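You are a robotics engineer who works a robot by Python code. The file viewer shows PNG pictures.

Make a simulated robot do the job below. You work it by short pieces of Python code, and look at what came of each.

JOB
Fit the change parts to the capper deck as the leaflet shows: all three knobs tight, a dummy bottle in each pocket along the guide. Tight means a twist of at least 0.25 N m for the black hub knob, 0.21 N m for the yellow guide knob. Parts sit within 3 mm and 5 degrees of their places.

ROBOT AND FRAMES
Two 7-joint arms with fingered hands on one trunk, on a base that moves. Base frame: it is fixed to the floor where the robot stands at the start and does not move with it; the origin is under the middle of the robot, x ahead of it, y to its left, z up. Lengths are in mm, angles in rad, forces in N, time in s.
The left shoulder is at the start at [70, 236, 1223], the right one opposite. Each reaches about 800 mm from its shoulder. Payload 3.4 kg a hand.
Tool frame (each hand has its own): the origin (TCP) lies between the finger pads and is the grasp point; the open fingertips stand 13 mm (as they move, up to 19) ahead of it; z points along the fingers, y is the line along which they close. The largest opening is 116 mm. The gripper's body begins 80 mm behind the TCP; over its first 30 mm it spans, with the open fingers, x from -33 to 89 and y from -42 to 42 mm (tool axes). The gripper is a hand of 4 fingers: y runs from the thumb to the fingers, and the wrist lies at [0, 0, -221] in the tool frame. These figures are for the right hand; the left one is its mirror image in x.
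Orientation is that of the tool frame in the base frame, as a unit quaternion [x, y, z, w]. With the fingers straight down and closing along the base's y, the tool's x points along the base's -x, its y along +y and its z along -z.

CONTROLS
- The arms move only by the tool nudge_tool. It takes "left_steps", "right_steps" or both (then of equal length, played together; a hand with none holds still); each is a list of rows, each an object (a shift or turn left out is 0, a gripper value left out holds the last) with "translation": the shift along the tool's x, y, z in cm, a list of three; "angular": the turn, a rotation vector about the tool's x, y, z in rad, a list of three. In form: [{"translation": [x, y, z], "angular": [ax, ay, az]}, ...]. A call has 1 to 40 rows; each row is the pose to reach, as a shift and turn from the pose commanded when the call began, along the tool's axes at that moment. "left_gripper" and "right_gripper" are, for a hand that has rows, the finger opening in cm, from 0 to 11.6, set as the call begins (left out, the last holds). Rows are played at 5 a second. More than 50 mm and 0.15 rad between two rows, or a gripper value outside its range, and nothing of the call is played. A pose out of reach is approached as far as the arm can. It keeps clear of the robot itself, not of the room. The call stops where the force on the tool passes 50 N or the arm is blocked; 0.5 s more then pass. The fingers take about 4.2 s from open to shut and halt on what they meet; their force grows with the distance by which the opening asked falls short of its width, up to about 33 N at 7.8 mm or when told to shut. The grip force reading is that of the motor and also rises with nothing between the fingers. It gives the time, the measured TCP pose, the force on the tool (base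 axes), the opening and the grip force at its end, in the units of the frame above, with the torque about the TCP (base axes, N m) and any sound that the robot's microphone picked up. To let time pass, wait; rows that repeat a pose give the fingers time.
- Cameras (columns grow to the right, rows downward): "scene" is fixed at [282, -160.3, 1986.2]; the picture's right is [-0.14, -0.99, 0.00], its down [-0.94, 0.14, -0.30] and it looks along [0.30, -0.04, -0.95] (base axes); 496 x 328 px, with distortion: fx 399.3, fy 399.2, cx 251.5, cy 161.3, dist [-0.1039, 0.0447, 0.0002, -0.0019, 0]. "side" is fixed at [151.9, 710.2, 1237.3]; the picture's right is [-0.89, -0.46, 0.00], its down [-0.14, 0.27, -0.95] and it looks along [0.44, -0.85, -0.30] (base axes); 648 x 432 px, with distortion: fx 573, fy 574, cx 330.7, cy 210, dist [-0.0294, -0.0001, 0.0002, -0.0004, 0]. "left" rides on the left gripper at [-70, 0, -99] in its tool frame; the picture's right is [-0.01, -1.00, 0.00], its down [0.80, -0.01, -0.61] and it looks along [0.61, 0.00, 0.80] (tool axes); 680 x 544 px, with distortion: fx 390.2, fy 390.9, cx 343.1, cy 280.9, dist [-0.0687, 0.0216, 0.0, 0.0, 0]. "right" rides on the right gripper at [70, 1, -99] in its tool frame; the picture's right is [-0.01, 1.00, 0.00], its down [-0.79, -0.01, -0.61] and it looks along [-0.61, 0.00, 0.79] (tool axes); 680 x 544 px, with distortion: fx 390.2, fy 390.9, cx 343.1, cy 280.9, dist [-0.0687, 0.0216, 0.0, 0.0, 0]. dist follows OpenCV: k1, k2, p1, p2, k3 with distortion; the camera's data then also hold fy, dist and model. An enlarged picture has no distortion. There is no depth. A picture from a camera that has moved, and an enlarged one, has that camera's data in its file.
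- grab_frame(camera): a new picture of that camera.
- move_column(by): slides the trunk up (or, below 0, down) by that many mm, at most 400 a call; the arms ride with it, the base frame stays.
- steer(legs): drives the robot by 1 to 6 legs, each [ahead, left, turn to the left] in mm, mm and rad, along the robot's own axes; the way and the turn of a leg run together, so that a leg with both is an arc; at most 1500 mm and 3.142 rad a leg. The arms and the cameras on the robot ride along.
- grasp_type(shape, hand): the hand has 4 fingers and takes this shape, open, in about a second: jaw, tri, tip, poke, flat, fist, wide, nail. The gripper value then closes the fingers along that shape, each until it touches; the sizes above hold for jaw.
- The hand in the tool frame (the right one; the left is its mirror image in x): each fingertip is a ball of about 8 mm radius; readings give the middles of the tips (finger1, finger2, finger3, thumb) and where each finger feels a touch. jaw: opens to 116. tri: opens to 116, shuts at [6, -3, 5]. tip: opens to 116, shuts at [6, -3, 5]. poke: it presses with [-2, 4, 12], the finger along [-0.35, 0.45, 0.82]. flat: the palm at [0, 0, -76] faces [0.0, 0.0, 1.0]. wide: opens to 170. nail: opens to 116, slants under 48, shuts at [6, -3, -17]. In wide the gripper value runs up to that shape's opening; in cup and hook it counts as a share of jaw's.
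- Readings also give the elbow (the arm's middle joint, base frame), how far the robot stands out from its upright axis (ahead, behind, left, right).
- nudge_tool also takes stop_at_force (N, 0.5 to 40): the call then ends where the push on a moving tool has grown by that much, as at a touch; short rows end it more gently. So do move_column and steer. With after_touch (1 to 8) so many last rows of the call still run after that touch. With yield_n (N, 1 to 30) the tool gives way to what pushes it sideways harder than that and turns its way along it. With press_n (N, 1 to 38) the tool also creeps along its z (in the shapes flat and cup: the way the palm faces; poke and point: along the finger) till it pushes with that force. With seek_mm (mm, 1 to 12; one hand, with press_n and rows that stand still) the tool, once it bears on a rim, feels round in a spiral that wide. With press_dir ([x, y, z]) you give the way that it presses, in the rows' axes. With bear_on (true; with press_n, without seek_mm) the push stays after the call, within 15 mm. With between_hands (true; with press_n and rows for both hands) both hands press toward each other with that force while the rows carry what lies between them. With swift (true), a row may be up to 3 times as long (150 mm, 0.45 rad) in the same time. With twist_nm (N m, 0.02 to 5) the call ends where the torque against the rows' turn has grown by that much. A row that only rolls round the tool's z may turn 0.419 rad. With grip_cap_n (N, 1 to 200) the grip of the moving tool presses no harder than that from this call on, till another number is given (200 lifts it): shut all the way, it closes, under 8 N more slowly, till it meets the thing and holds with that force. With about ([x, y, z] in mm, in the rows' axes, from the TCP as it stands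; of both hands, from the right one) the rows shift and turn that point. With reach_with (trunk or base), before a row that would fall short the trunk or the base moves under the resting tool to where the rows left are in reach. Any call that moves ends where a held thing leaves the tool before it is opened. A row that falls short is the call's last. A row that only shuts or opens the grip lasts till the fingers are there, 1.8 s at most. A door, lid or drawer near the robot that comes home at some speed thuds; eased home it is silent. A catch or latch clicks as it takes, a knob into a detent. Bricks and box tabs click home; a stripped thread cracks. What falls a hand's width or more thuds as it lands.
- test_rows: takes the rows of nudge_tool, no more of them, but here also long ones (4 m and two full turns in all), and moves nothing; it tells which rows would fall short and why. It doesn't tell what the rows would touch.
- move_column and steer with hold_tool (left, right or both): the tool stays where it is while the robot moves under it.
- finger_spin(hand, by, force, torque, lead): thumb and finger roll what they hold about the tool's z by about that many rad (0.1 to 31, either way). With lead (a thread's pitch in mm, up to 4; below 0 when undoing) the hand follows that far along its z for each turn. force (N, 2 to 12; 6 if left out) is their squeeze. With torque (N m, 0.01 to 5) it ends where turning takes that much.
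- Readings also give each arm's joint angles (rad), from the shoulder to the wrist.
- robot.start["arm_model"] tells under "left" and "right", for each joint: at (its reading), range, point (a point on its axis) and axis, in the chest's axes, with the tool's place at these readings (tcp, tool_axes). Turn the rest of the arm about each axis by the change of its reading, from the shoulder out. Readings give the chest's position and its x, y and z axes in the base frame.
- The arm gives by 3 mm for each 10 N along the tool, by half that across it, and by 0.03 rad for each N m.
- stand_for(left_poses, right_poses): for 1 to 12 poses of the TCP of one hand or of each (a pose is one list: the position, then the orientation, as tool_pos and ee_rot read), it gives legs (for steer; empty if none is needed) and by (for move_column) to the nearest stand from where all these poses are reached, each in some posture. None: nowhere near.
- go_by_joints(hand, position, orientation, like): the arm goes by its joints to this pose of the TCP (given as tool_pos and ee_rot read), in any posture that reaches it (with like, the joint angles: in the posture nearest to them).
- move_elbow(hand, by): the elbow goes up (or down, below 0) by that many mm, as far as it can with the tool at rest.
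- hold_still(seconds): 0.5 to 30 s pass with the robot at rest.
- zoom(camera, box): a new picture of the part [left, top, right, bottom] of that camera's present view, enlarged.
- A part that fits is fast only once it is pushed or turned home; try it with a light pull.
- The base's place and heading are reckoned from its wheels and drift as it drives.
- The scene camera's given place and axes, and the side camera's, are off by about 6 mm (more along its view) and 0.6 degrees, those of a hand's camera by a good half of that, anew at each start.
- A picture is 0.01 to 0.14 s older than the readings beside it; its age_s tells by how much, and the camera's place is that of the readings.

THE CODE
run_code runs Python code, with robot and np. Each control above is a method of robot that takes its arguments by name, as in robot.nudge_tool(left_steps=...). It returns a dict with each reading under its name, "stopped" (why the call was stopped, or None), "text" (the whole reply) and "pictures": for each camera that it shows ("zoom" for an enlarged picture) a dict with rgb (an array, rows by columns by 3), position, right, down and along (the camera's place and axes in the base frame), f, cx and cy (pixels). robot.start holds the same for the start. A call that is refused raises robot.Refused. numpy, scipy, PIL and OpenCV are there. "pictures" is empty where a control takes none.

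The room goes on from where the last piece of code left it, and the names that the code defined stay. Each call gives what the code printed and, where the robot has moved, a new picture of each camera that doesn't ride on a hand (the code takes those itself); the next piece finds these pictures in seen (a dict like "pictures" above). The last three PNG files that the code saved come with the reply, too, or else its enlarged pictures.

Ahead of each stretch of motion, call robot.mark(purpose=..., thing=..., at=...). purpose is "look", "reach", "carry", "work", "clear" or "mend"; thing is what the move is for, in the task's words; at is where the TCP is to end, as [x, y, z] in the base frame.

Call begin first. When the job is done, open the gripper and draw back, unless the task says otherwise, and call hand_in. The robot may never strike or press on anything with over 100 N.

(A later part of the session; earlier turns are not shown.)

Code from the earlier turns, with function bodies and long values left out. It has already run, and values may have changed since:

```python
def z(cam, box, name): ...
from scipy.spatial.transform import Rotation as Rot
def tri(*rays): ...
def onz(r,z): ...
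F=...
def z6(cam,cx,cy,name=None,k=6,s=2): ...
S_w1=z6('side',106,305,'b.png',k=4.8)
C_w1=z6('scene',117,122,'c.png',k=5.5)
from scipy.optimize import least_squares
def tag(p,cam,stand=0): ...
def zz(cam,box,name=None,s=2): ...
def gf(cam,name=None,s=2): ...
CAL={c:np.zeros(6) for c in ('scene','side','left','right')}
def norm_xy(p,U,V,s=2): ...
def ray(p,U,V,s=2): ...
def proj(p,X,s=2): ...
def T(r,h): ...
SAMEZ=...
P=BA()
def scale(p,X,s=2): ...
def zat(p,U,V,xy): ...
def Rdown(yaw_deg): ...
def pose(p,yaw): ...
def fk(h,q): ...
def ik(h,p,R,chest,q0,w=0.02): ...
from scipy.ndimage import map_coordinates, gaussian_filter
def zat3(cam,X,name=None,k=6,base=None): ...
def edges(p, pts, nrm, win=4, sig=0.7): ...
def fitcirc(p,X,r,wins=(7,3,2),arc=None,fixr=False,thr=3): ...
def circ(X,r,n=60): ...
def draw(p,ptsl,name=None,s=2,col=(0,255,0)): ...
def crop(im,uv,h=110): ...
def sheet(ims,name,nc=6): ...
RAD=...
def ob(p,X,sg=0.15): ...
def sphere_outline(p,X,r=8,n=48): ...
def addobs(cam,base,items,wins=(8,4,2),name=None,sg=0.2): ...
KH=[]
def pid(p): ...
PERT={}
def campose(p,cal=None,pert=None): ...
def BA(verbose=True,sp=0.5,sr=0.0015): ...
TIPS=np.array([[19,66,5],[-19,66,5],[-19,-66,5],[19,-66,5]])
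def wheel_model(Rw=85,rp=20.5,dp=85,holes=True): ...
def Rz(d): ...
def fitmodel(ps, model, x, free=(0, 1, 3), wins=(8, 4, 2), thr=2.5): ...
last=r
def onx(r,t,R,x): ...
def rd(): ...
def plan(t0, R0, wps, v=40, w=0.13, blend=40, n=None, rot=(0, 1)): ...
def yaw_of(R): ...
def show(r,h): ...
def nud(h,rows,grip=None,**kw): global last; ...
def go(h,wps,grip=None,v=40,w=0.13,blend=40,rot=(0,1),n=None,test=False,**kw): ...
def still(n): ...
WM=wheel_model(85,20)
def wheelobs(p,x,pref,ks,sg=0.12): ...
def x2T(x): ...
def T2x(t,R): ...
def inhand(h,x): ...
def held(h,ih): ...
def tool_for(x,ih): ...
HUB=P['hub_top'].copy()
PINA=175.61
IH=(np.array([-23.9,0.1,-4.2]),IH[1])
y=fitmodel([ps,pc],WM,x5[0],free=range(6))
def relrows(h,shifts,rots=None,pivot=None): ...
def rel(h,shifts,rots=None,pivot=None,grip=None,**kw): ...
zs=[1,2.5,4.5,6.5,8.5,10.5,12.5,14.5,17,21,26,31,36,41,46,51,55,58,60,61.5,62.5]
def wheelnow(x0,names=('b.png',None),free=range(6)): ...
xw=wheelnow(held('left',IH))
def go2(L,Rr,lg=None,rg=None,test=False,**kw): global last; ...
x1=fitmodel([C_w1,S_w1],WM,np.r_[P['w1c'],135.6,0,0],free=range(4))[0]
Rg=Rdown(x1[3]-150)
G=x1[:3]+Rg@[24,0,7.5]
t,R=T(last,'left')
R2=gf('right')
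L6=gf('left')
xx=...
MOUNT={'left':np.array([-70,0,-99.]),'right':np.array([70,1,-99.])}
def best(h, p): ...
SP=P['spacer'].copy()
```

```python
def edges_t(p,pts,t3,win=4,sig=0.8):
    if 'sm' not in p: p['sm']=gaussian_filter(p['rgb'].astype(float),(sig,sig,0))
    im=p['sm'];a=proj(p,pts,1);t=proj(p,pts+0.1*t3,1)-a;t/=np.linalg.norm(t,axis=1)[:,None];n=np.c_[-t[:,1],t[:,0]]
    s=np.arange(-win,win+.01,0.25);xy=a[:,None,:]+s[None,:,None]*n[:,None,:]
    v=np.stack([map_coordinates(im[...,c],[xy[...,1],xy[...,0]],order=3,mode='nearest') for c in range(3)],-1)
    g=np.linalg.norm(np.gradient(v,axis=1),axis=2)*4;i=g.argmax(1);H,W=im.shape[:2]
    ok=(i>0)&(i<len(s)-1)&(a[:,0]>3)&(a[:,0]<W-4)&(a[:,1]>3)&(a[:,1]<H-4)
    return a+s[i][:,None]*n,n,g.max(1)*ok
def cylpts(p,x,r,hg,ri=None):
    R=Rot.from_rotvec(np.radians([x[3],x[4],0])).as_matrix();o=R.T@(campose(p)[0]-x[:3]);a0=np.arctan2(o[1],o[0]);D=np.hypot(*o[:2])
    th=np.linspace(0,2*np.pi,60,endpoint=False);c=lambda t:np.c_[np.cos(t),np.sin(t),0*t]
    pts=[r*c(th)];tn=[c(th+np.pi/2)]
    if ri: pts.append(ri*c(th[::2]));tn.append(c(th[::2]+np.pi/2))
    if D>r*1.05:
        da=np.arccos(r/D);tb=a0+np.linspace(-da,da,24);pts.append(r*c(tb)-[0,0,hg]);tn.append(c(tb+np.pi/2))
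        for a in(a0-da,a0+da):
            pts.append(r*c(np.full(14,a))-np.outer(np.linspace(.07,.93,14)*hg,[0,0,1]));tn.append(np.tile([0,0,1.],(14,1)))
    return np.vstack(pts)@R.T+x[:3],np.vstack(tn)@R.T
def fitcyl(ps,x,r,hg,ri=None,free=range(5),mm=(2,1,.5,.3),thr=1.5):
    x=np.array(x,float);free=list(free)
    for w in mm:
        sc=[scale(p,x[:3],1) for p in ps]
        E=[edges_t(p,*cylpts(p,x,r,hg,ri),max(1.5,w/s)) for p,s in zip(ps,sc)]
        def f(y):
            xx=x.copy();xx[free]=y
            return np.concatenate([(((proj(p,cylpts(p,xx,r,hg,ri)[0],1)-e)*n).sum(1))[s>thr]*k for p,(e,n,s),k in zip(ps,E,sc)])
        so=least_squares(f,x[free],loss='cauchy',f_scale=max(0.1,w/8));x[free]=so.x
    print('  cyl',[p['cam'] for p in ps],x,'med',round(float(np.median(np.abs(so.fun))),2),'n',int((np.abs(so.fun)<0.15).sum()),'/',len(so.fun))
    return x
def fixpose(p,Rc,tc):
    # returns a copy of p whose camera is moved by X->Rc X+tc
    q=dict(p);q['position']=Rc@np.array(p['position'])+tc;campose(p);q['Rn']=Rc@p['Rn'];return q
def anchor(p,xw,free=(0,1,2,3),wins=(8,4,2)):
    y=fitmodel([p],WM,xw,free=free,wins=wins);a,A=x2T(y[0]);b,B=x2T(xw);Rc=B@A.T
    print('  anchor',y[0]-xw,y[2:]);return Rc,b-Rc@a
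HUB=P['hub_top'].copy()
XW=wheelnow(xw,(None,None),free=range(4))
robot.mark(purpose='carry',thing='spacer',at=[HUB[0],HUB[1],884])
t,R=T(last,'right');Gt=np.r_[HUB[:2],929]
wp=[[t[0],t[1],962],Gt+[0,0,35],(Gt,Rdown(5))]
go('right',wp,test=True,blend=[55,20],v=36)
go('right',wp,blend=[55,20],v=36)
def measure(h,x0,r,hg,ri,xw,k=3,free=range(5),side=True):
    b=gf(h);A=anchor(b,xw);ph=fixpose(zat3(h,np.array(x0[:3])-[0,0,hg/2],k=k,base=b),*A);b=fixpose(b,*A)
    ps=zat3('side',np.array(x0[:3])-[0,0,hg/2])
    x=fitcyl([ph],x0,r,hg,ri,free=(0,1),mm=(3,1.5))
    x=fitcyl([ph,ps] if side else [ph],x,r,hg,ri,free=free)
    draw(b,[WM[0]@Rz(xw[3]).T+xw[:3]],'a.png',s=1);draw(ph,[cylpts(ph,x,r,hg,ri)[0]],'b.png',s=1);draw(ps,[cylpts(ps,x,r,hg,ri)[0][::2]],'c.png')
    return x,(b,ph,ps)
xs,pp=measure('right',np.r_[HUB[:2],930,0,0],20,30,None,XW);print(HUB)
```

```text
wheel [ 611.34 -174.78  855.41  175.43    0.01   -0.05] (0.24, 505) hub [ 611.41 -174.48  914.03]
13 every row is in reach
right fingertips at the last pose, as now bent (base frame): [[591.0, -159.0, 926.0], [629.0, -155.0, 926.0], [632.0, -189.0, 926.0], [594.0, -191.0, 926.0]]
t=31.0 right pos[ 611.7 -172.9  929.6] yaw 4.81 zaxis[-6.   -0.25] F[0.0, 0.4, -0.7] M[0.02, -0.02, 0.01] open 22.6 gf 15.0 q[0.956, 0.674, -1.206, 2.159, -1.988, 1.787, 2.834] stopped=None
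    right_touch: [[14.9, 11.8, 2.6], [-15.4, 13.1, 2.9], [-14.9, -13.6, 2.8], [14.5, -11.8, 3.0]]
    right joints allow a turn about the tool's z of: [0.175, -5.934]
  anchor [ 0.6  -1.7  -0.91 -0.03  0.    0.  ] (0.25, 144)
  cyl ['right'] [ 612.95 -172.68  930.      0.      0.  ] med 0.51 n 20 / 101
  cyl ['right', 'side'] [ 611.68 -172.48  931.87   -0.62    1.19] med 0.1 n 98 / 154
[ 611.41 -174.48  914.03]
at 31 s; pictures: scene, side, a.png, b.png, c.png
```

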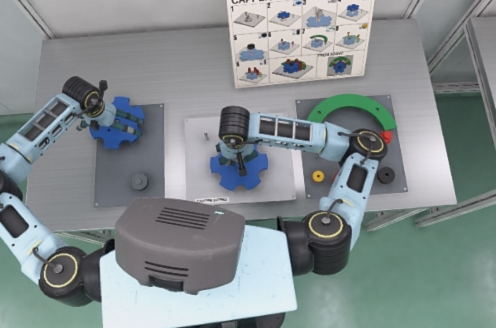

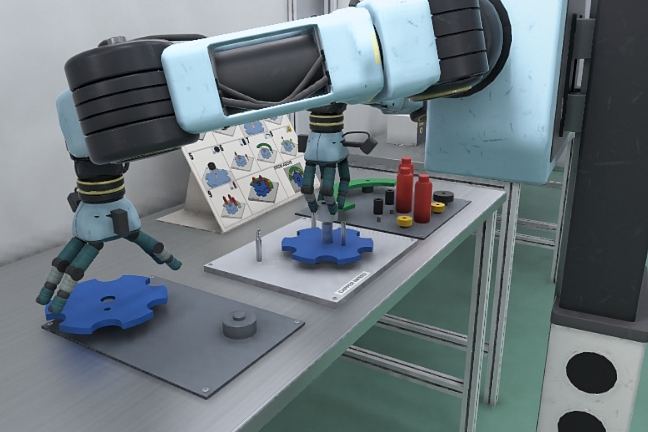

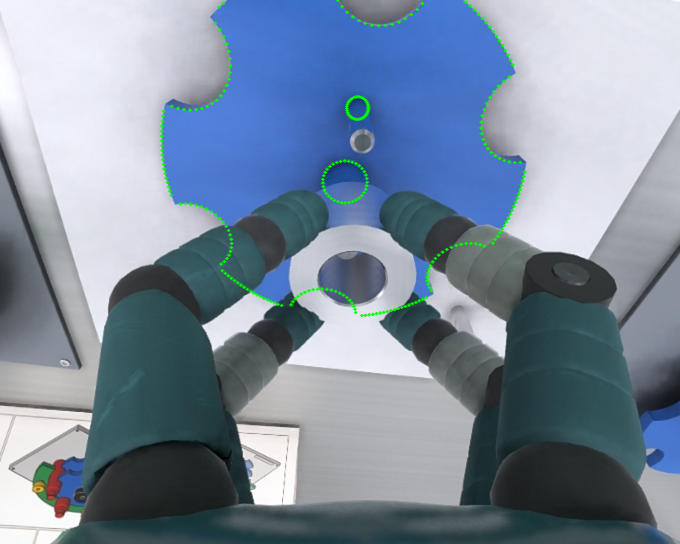

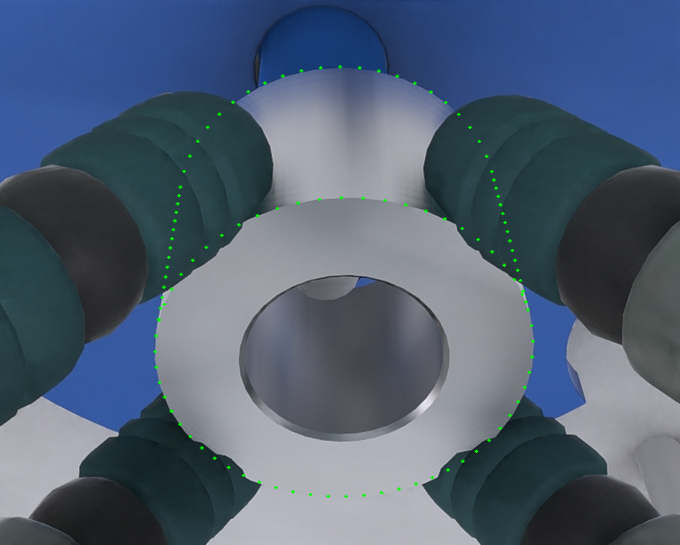

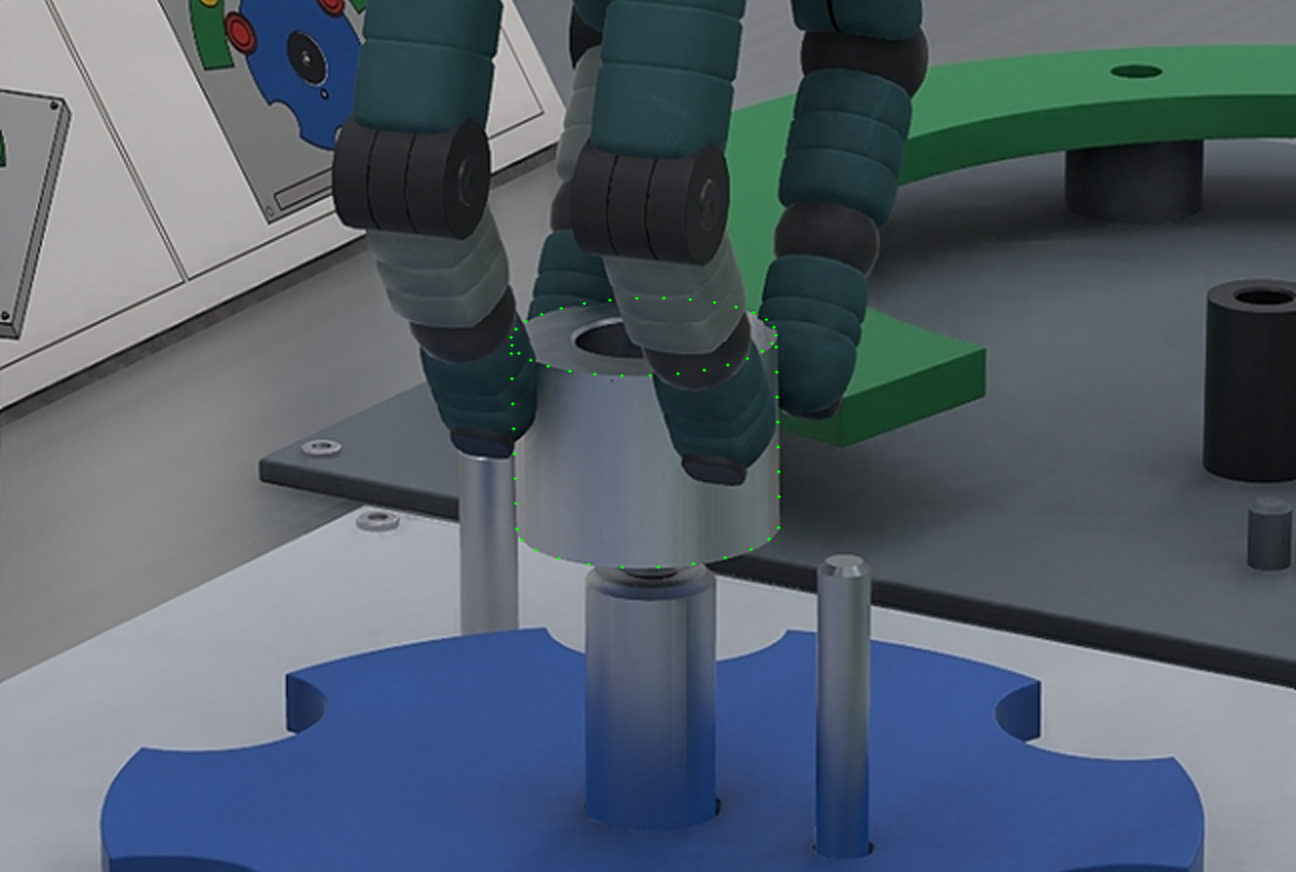

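```python
d=HUB[:2]-xs[:2]
zs=[1,3,5.5,7.5,9.5,12,16,21,26,31,36,41,44,46,47.5]
rel('right',[[d[0],d[1],-z] for z in zs],[-xs[3],-xs[4],0],pivot=xs[:3],stop_at_force=6)
xs,pp=measure('right',np.r_[HUB[:2],last['right_tool_pos'][2]+2,0,0],20,30,None,XW)
```

```text
t=34.7 right pos[ 612.  -175.6  883.2] yaw 4.93 zaxis[13.73  6.6 ] F[0.5, 0.7, 3.9] M[-0.06, 0.02, -0.02] open 22.6 gf 14.7 q[0.88, 0.698, -1.272, 2.124, -2.115, 1.676, 2.794] stopped=None
    right_touch: [[15.5, 11.8, 2.9], [-14.7, 13.0, 3.2], [-14.7, -13.3, 3.2], [14.7, -12.1, 2.7]]
    right joints allow a turn about the tool's z of: [0.524, -5.934]
  anchor [-0.26 -0.88 -0.48 -0.06  0.    0.  ] (0.25, 143)
  cyl ['right'] [ 611.89 -174.55  885.2     0.      0.  ] med 0.2 n 38 / 103
  cyl ['right', 'side'] [ 611.56 -174.58  885.64   -0.36   -0.06] med 0.08 n 130 / 154
at 35 s; pictures: scene, side, a.png, b.png, c.png
```

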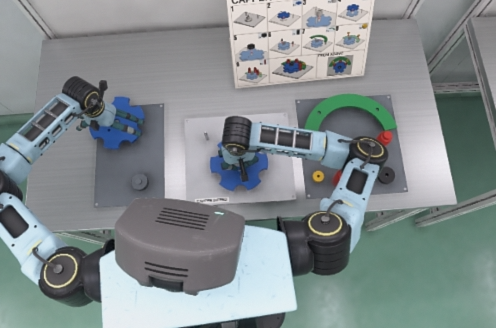

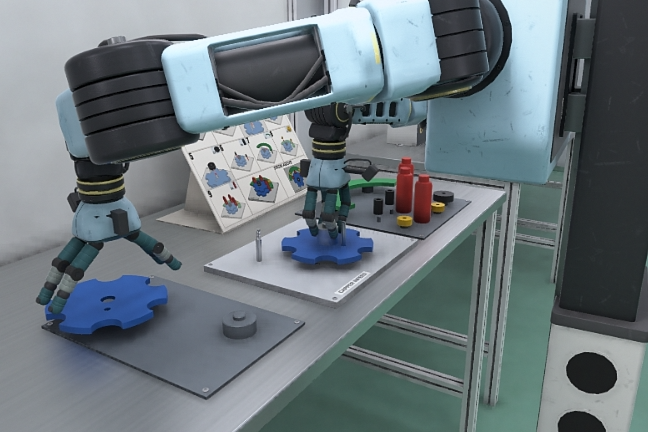

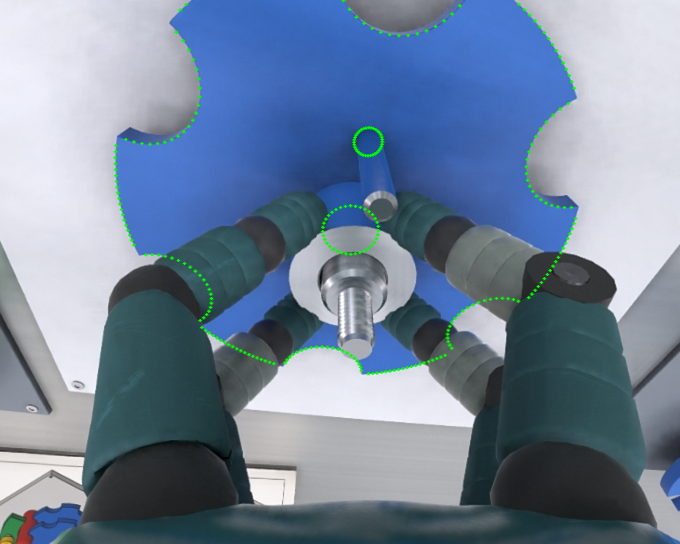

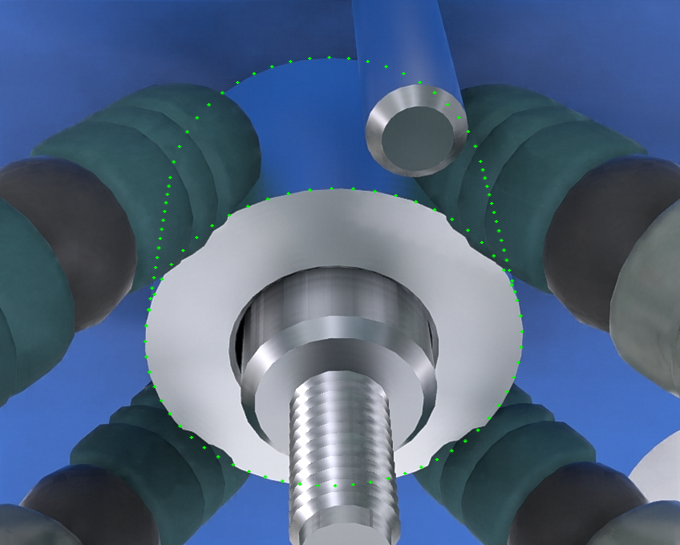

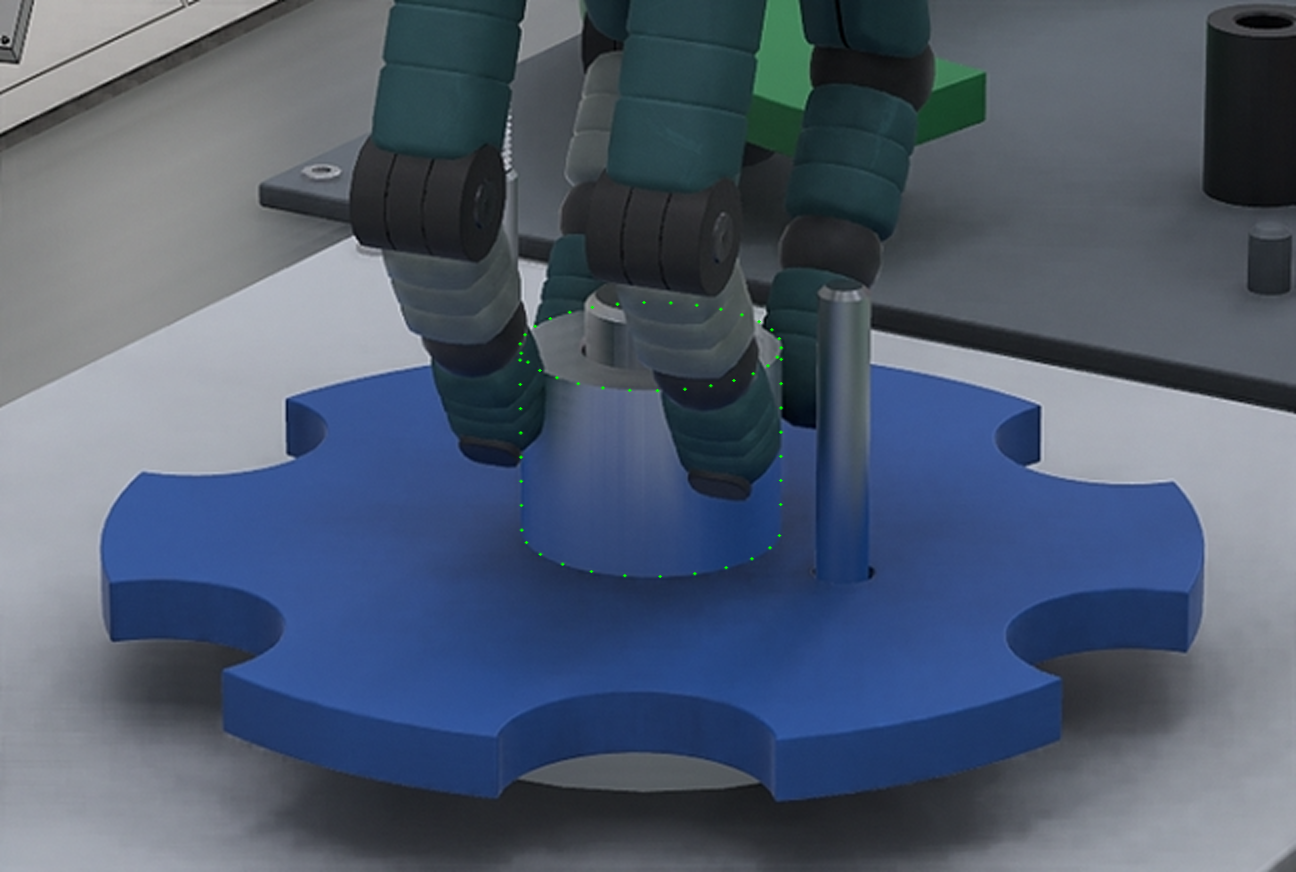

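```python
robot.mark(purpose='clear',thing='spacer',at=[611,-175,960])
nud('right',still(1),grip=42)
BK=P['blk'].copy();t,R=T(last,'right')
L6=gf('left');best('left',L6)
x1=fitmodel([C_w1,S_w1],WM,np.r_[P['w1c'],135.6,0,0],free=range(4))[0];print(x1)
Rg=Rdown(x1[3]-150);G=x1[:3]+Rg@[24,0,8]
robot.mark(purpose='reach',thing='second star wheel and black hub knob',at=list(G))
go2(dict(wps=[(G,Rg)]),dict(wps=[[t[0],t[1],975],[610,-430,975],[BK[0],BK[1],975],(BK+[0,0,35],Rdown(115))],blend=[40,100,30],rot=(0.08,0.88),w=0.145)),rg=62)
robot.mark(purpose='reach',thing='second star wheel',at=list(G))
nud('left',still(1),grip=120,grip_cap_n=20)
L3=gf('left','a.png');y=fitmodel([L3],WM,x1,free=range(6),wins=(10,5,2));print(y[0],y[2:]);IH=inhand('left',y[0]);print(IH[0])
R4=gf('right');_=draw(R4,[circ(P[k],RAD[k],24) for k in RAD],'b.png')
```

```text
Traceback (most recent call last):
  File "code31", line 9
    go2(dict(wps=[(G,Rg)]),dict(wps=[[t[0],t[1],975],[610,-430,975],[BK[0],BK[1],975],(BK+[0,0,35],Rdown(115))],blend=[40,100,30],rot=(0.08,0.88),w=0.145)),rg=62)
                                                                                                                                                                 ^
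SyntaxError: unmatched ')'
at 35 s; pictures: none, as the robot has not moved
```

```python
robot.mark(purpose='clear',thing='spacer',at=[611,-175,960])
nud('right',still(1),grip=42)
BK=P['blk'].copy();t,R=T(last,'right')
L6=gf('left');best('left',L6)
x1=fitmodel([C_w1,S_w1],WM,np.r_[P['w1c'],135.6,0,0],free=range(4))[0];print(x1)
Rg=Rdown(x1[3]-150);G=x1[:3]+Rg@[24,0,8]
robot.mark(purpose='reach',thing='second star wheel and black hub knob',at=list(G))
tb=last['time']
go2(dict(wps=[(G,Rg)]),dict(wps=[[t[0],t[1],975],[610,-430,975],[BK[0],BK[1],975],(BK+[0,0,35],Rdown(115))],blend=[40,100,30],rot=(0.08,0.88),w=0.145),rg=62)
assert last['time']>tb
robot.mark(purpose='reach',thing='second star wheel',at=list(G))
nud('left',still(1),grip=120,grip_cap_n=20)
L3=gf('left','a.png');y=fitmodel([L3],WM,x1,free=range(6),wins=(10,5,2));print(y[0],y[2:]);IH=inhand('left',y[0]);print(IH[0])
R4=gf('right');_=draw(R4,[circ(P[k],RAD[k],24) for k in RAD],'b.png')
```

```text
t=36.2 right pos[ 611.8 -175.4  883. ] yaw 4.93 zaxis[13.73  6.6 ] F[-0.6, -0.2, -0.3] M[-0.02, 0.01, 0.0] open 42.2 gf 0.0 q[0.88, 0.696, -1.274, 2.124, -2.115, 1.677, 2.796] stopped=None
    left_mean force: [-0.39, 0.16, -0.11]
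    right_mean force: [0.12, 0.05, 0.22]
    right joints allow a turn about the tool's z of: [0.524, -5.934]
  tool [768.8 184.8 880.8] cam [770.17 186.5  880.87]
[794.07 178.06 854.53 135.61   0.     0.  ]
t=40.8 left pos[770.4 181.6 848.1] yaw -14.48 zaxis[-1.73  2.24] F[0.5, -0.1, -0.7] M[-0.04, -0.03, 0.02] open 163.7 gf 0.0 q[1.281, 0.813, -1.632, 1.457, -1.745, 1.281, -1.145] stopped=None
    left joints allow a turn about the tool's z of: [1.745, -4.189]
    right joints allow a turn about the tool's z of: [3.316, -2.443]
t=40.8 right pos[ 513.5 -602.2  885. ] yaw 114.75 zaxis[-1.68  1.08] F[0.1, 0.1, -0.6] M[0.0, 0.0, 0.02] open 61.2 gf 0.0 q[0.859, 1.981, -1.459, 1.976, -1.524, 0.96, -0.442] stopped=None
    left joints allow a turn about the tool's z of: [1.745, -4.189]
    right joints allow a turn about the tool's z of: [3.316, -2.443]
t=42.2 left pos[770.6 180.4 849.9] yaw -14.48 zaxis[-1.73  2.24] F[-1.9, -1.3, 5.2] M[0.0, 0.04, 0.02] open 136.2 gf 19.6 q[1.283, 0.813, -1.63, 1.457, -1.742, 1.283, -1.147] stopped=None
    left_mean force: [-0.4, -0.77, 1.95]
    left_touch: [[-16.7, 68.4, -4.8], [16.3, 76.2, -5.8], [16.5, -71.0, -3.6], [-17.3, -63.7, -4.8]]
    right_mean force: [-0.1, 0.08, -0.2]
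    left joints allow a turn about the tool's z of: [1.745, -4.189]
[794.75 177.28 855.27 136.06   0.04  -0.89] (0.23, 183)
[-24.15   3.02  -5.41]
at 42 s; pictures: scene, side, a.png, b.png
```

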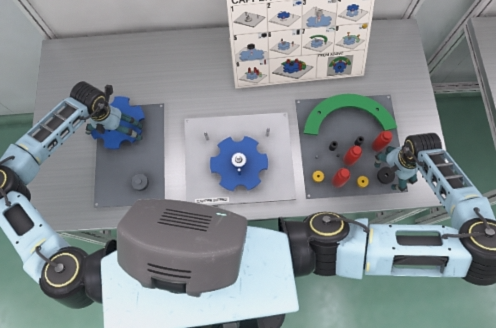

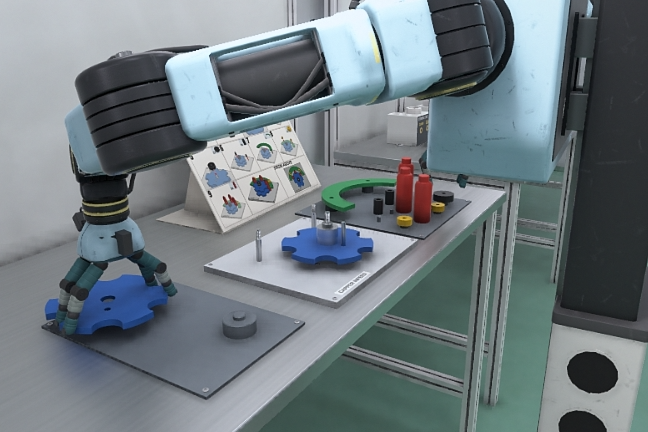

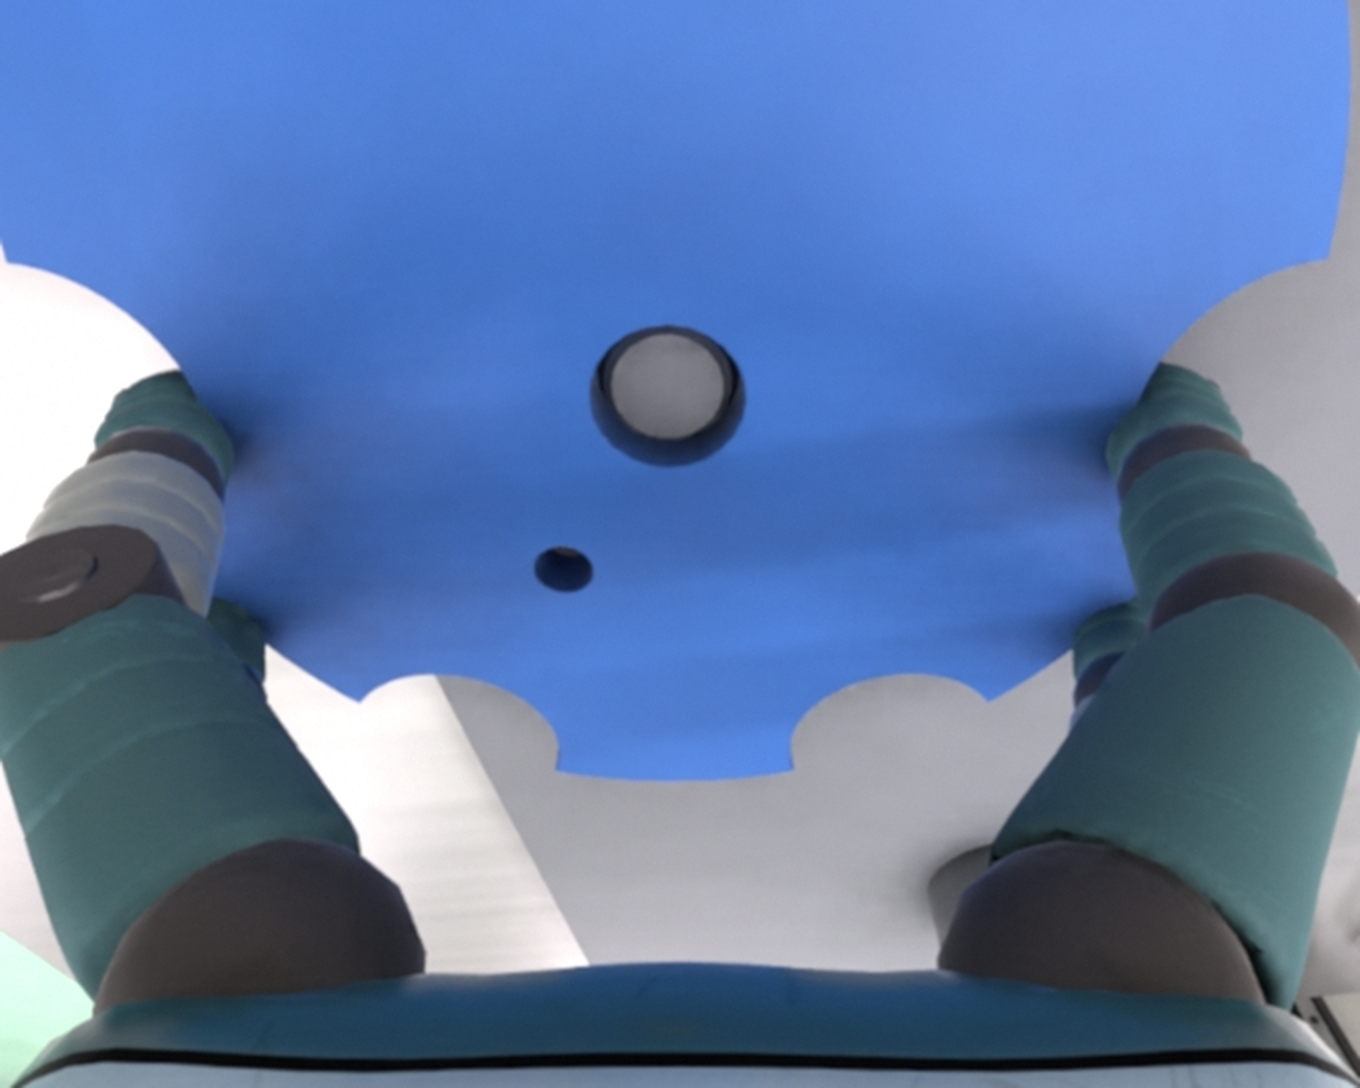

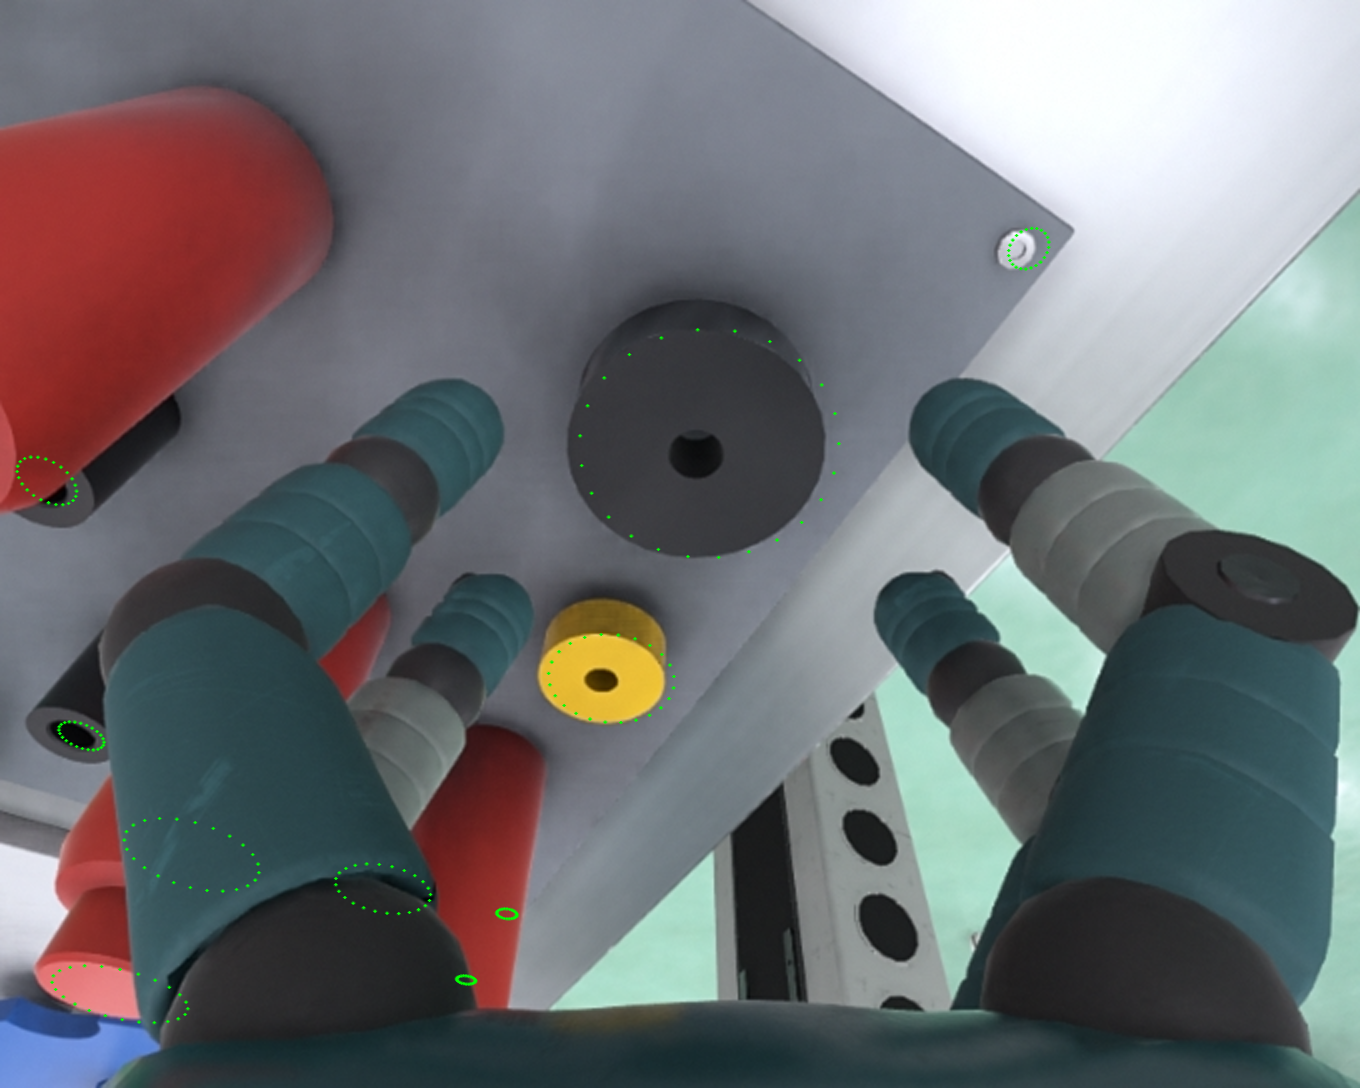

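```python
KHo=KH;KH=[]
for (X,p,u,v),tip in zip(KHo,np.r_[TIPS,TIPS]):
    h=p['cam'];R=Rot.from_quat([0.0025,1,0.001,-0.0005]).as_matrix()
    KH.append((np.array(p['position'])+R@(tip-MOUNT[h]),p,u,v))
addobs('right',R4,dict(blk=(696,454),y2=(601,680),trayNR=(1017,250)),wins=(10,5,3))
ob4=F['blk'][-1]
BA(False,sp=0.9,sr=0.002)
for c in CAL: print(c,CAL[c][:3],np.degrees(CAL[c][3:]))
for k,v in PERT.items(): print(k[0],np.array(k[2:]),v[:3],np.degrees(v[3:]))
HUB=P['hub_top'].copy();print(HUB,P['blk'])
XW=wheelnow(XW,(None,None),free=range(4))
def camtool(h,p):
    t,R=T(last,h);return np.array(p['position'])-R@MOUNT[h],R
y=fitmodel([L3],WM,y[0],free=range(6),wins=(10,5,2));tc,R=camtool('left',L3);a,B=x2T(y[0]);IH=(R.T@(a-tc),R.T@B);print(IH[0])
Gt,Rt=tool_for([HUB[0],HUB[1],918,PINA,0,0],IH);print(Gt,yaw_of(Rt))
robot.mark(purpose='carry',thing='second star wheel',at=list(Gt-[0,0,22]))
best('left',L3);t,R=T(last,'left')
wp=[[t[0],t[1],953],Gt+[0,0,40],(Gt,Rt)]
go('left',wp,blend=[65,25],v=32,rot=(0.08,0.85))
xw=wheelnow(held('left',IH),('b.png','c.png'))
L5=gf('left');ph=zat3('left',HUB,'a.png',k=4,base=L5)
```

```text
right blk [2.11 1.14] 24.94 0.45 0.19
  skipped
right y2 [2.08 1.2 ] 16.0 0.02 0.99
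right trayNR [1.81 1.24] 3.67 0.67 0.41
  skipped
scene [ 0.06  5.71 11.86] [-0.76  0.21  0.02]
side [-7.59  0.34  6.31] [-0.3   0.59  0.12]
left [ 0.    0.37 -2.41] [-0.19 -0.11 -0.03]
right [-3.42 -2.44 -4.08] [-0.01  0.02 -0.08]
left [ 734.3  -87.2 1247.8] [-0.7   0.44  1.29] [ 0.03  0.06 -0.03]
right [ 256.9 -470.3 1206.7] [ 0.09 -0.58 -0.19] [-0.02  0.02  0.06]
right [ 507.6 -542.4 1209.3] [ 0.35 -0.22 -0.89] [-0.02  0.01 -0.03]
left [646.  114.6 980.7] [-1.37  0.05  1.35] [0.03 0.06 0.06]
left [837.1 168.1 980.4] [ 0.02 -0.62  0.88] [-0.04  0.02 -0.05]
right [ 528.8 -406.8  988.5] [ 0.06 -0.33  0.3 ] [-0.02 -0.03  0.  ]
right [ 541.8 -665.1  983.7] [-0.38 -0.2  -0.09] [-0.01  0.01  0.02]
[ 611.72 -174.57  914.36] [ 513.61 -600.04  852.81]
wheel [ 611.62 -174.88  855.85  175.38    0.01   -0.05] (0.25, 441) hub [ 611.72 -174.57  914.36]
[-24.34   2.38  -4.06]
[ 590.64 -187.08  914.37] 25.09602433109355
  tool [770.6 180.4 849.9] cam [771.35 180.22 850.06]
t=46.7 left pos[ 590.4 -186.3  911.8] yaw 25.07 zaxis[-14.75  -7.38] F[-0.5, -0.3, -1.8] M[0.0, 0.02, 0.01] open 136.3 gf 20.1 q[1.333, -0.042, -1.644, 1.599, -1.799, 1.504, 0.524] stopped=None
    left_touch: [[-17.1, 69.0, -4.9], [16.1, 76.3, -4.6], [15.8, -71.9, -4.8], [-16.7, -65.4, -4.2]]
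    left joints allow a turn about the tool's z of: [3.491, -2.793]
wheel [ 611.11 -173.29  915.83  175.43   -0.16    0.01] (0.23, 395) hub [ 611.72 -174.57  914.36]
at 47 s; pictures: scene, side, b.png, c.png, a.png
```

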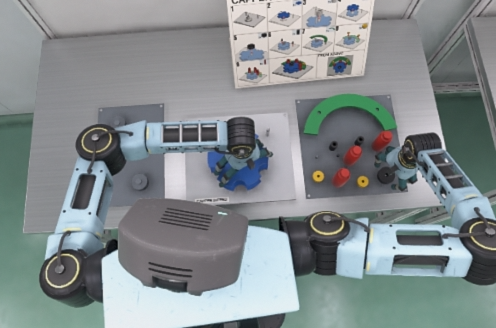

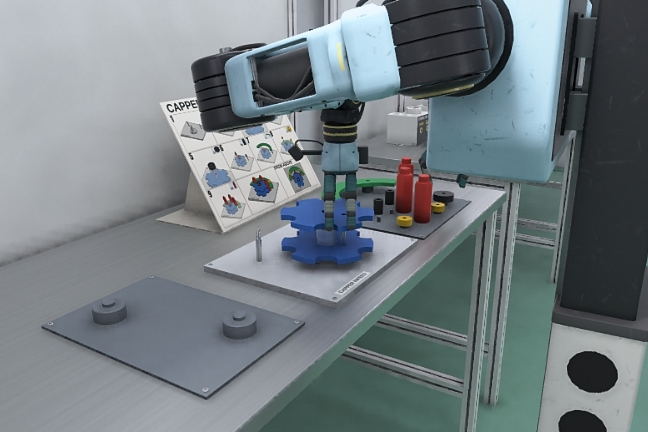

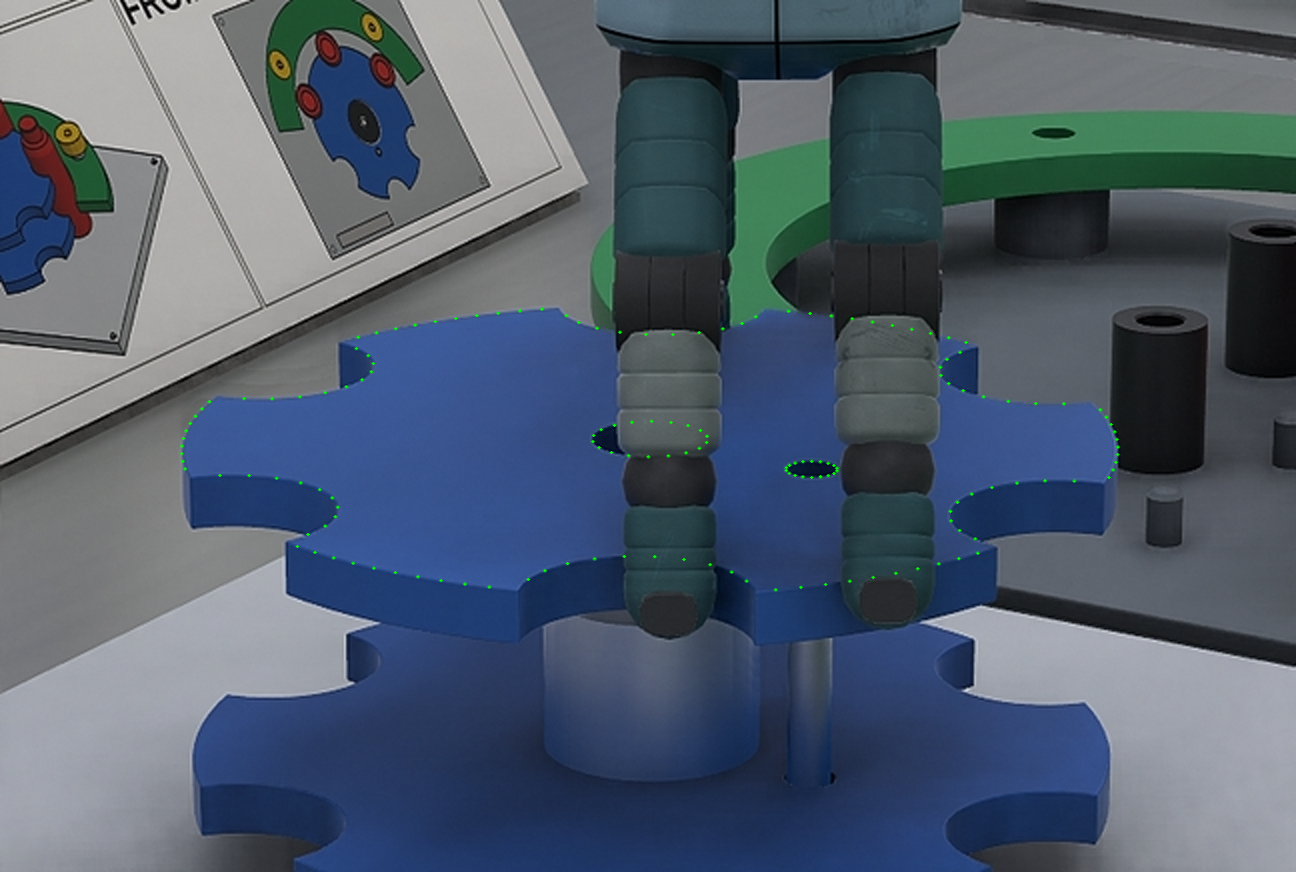

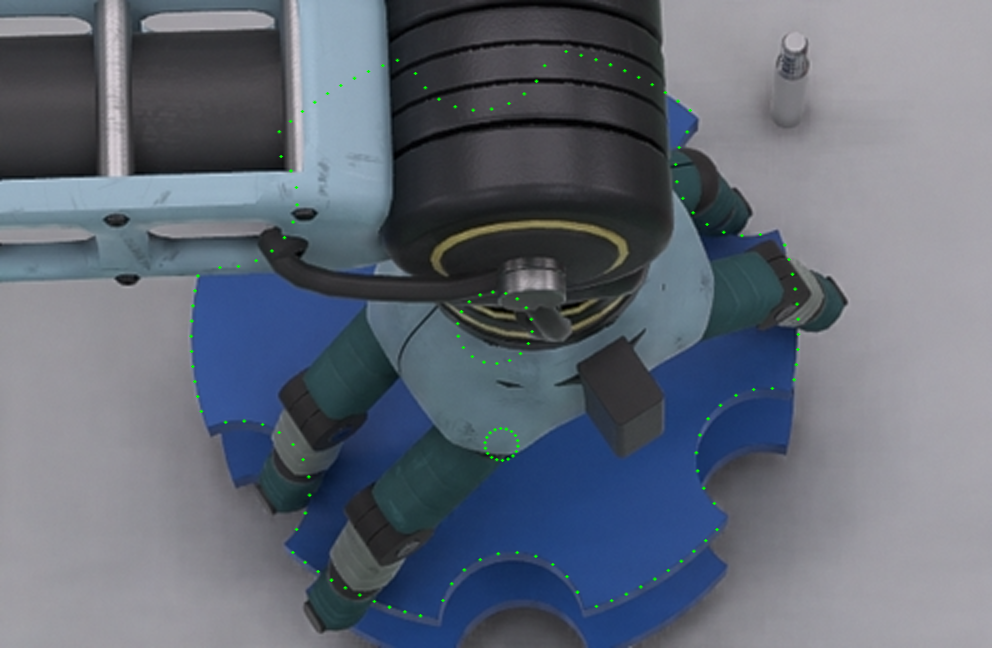

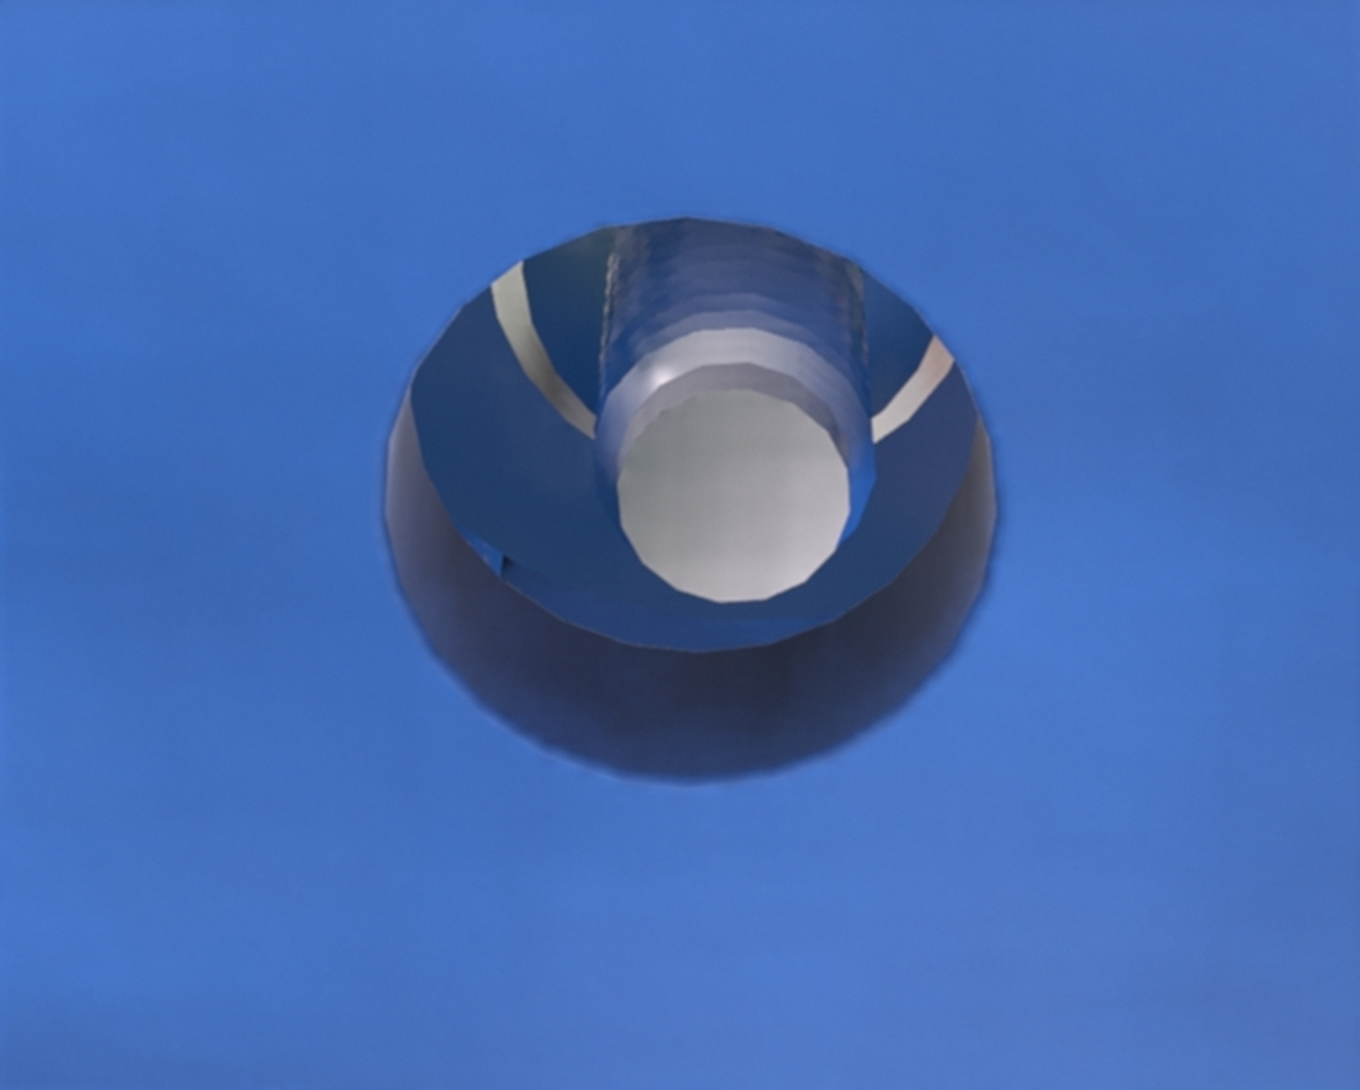

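```python
d=HUB[:2]-xw[:2]
zs=[0.7,2,4,6,8,10,12,14,16.5,19,20.5,21.5]
rel('left',[[d[0],d[1],-z] for z in zs],[0.15,0,PINA-xw[3]],pivot=xw[:3],stop_at_force=7)
XW2=wheelnow(held('left',IH))
```

```text
t=49.8 left pos[ 590.7 -187.7  892.2] yaw 25.07 zaxis[-13.23  -4.99] F[-0.8, 0.4, 1.8] M[0.05, 0.02, 0.03] open 136.3 gf 20.5 q[1.306, -0.054, -1.679, 1.562, -1.827, 1.47, 0.51] stopped=None
    left_touch: [[-16.8, 68.0, -4.5], [16.0, 76.1, -3.6], [15.6, -72.2, -3.9], [-16.5, -65.5, -5.2]]
    left joints allow a turn about the tool's z of: [3.491, -2.793]
wheel [ 612.16 -174.93  895.9   175.42   -0.14   -0.27] (0.25, 355) hub [ 611.72 -174.57  914.36]
at 50 s; pictures: scene, side, b.png
```

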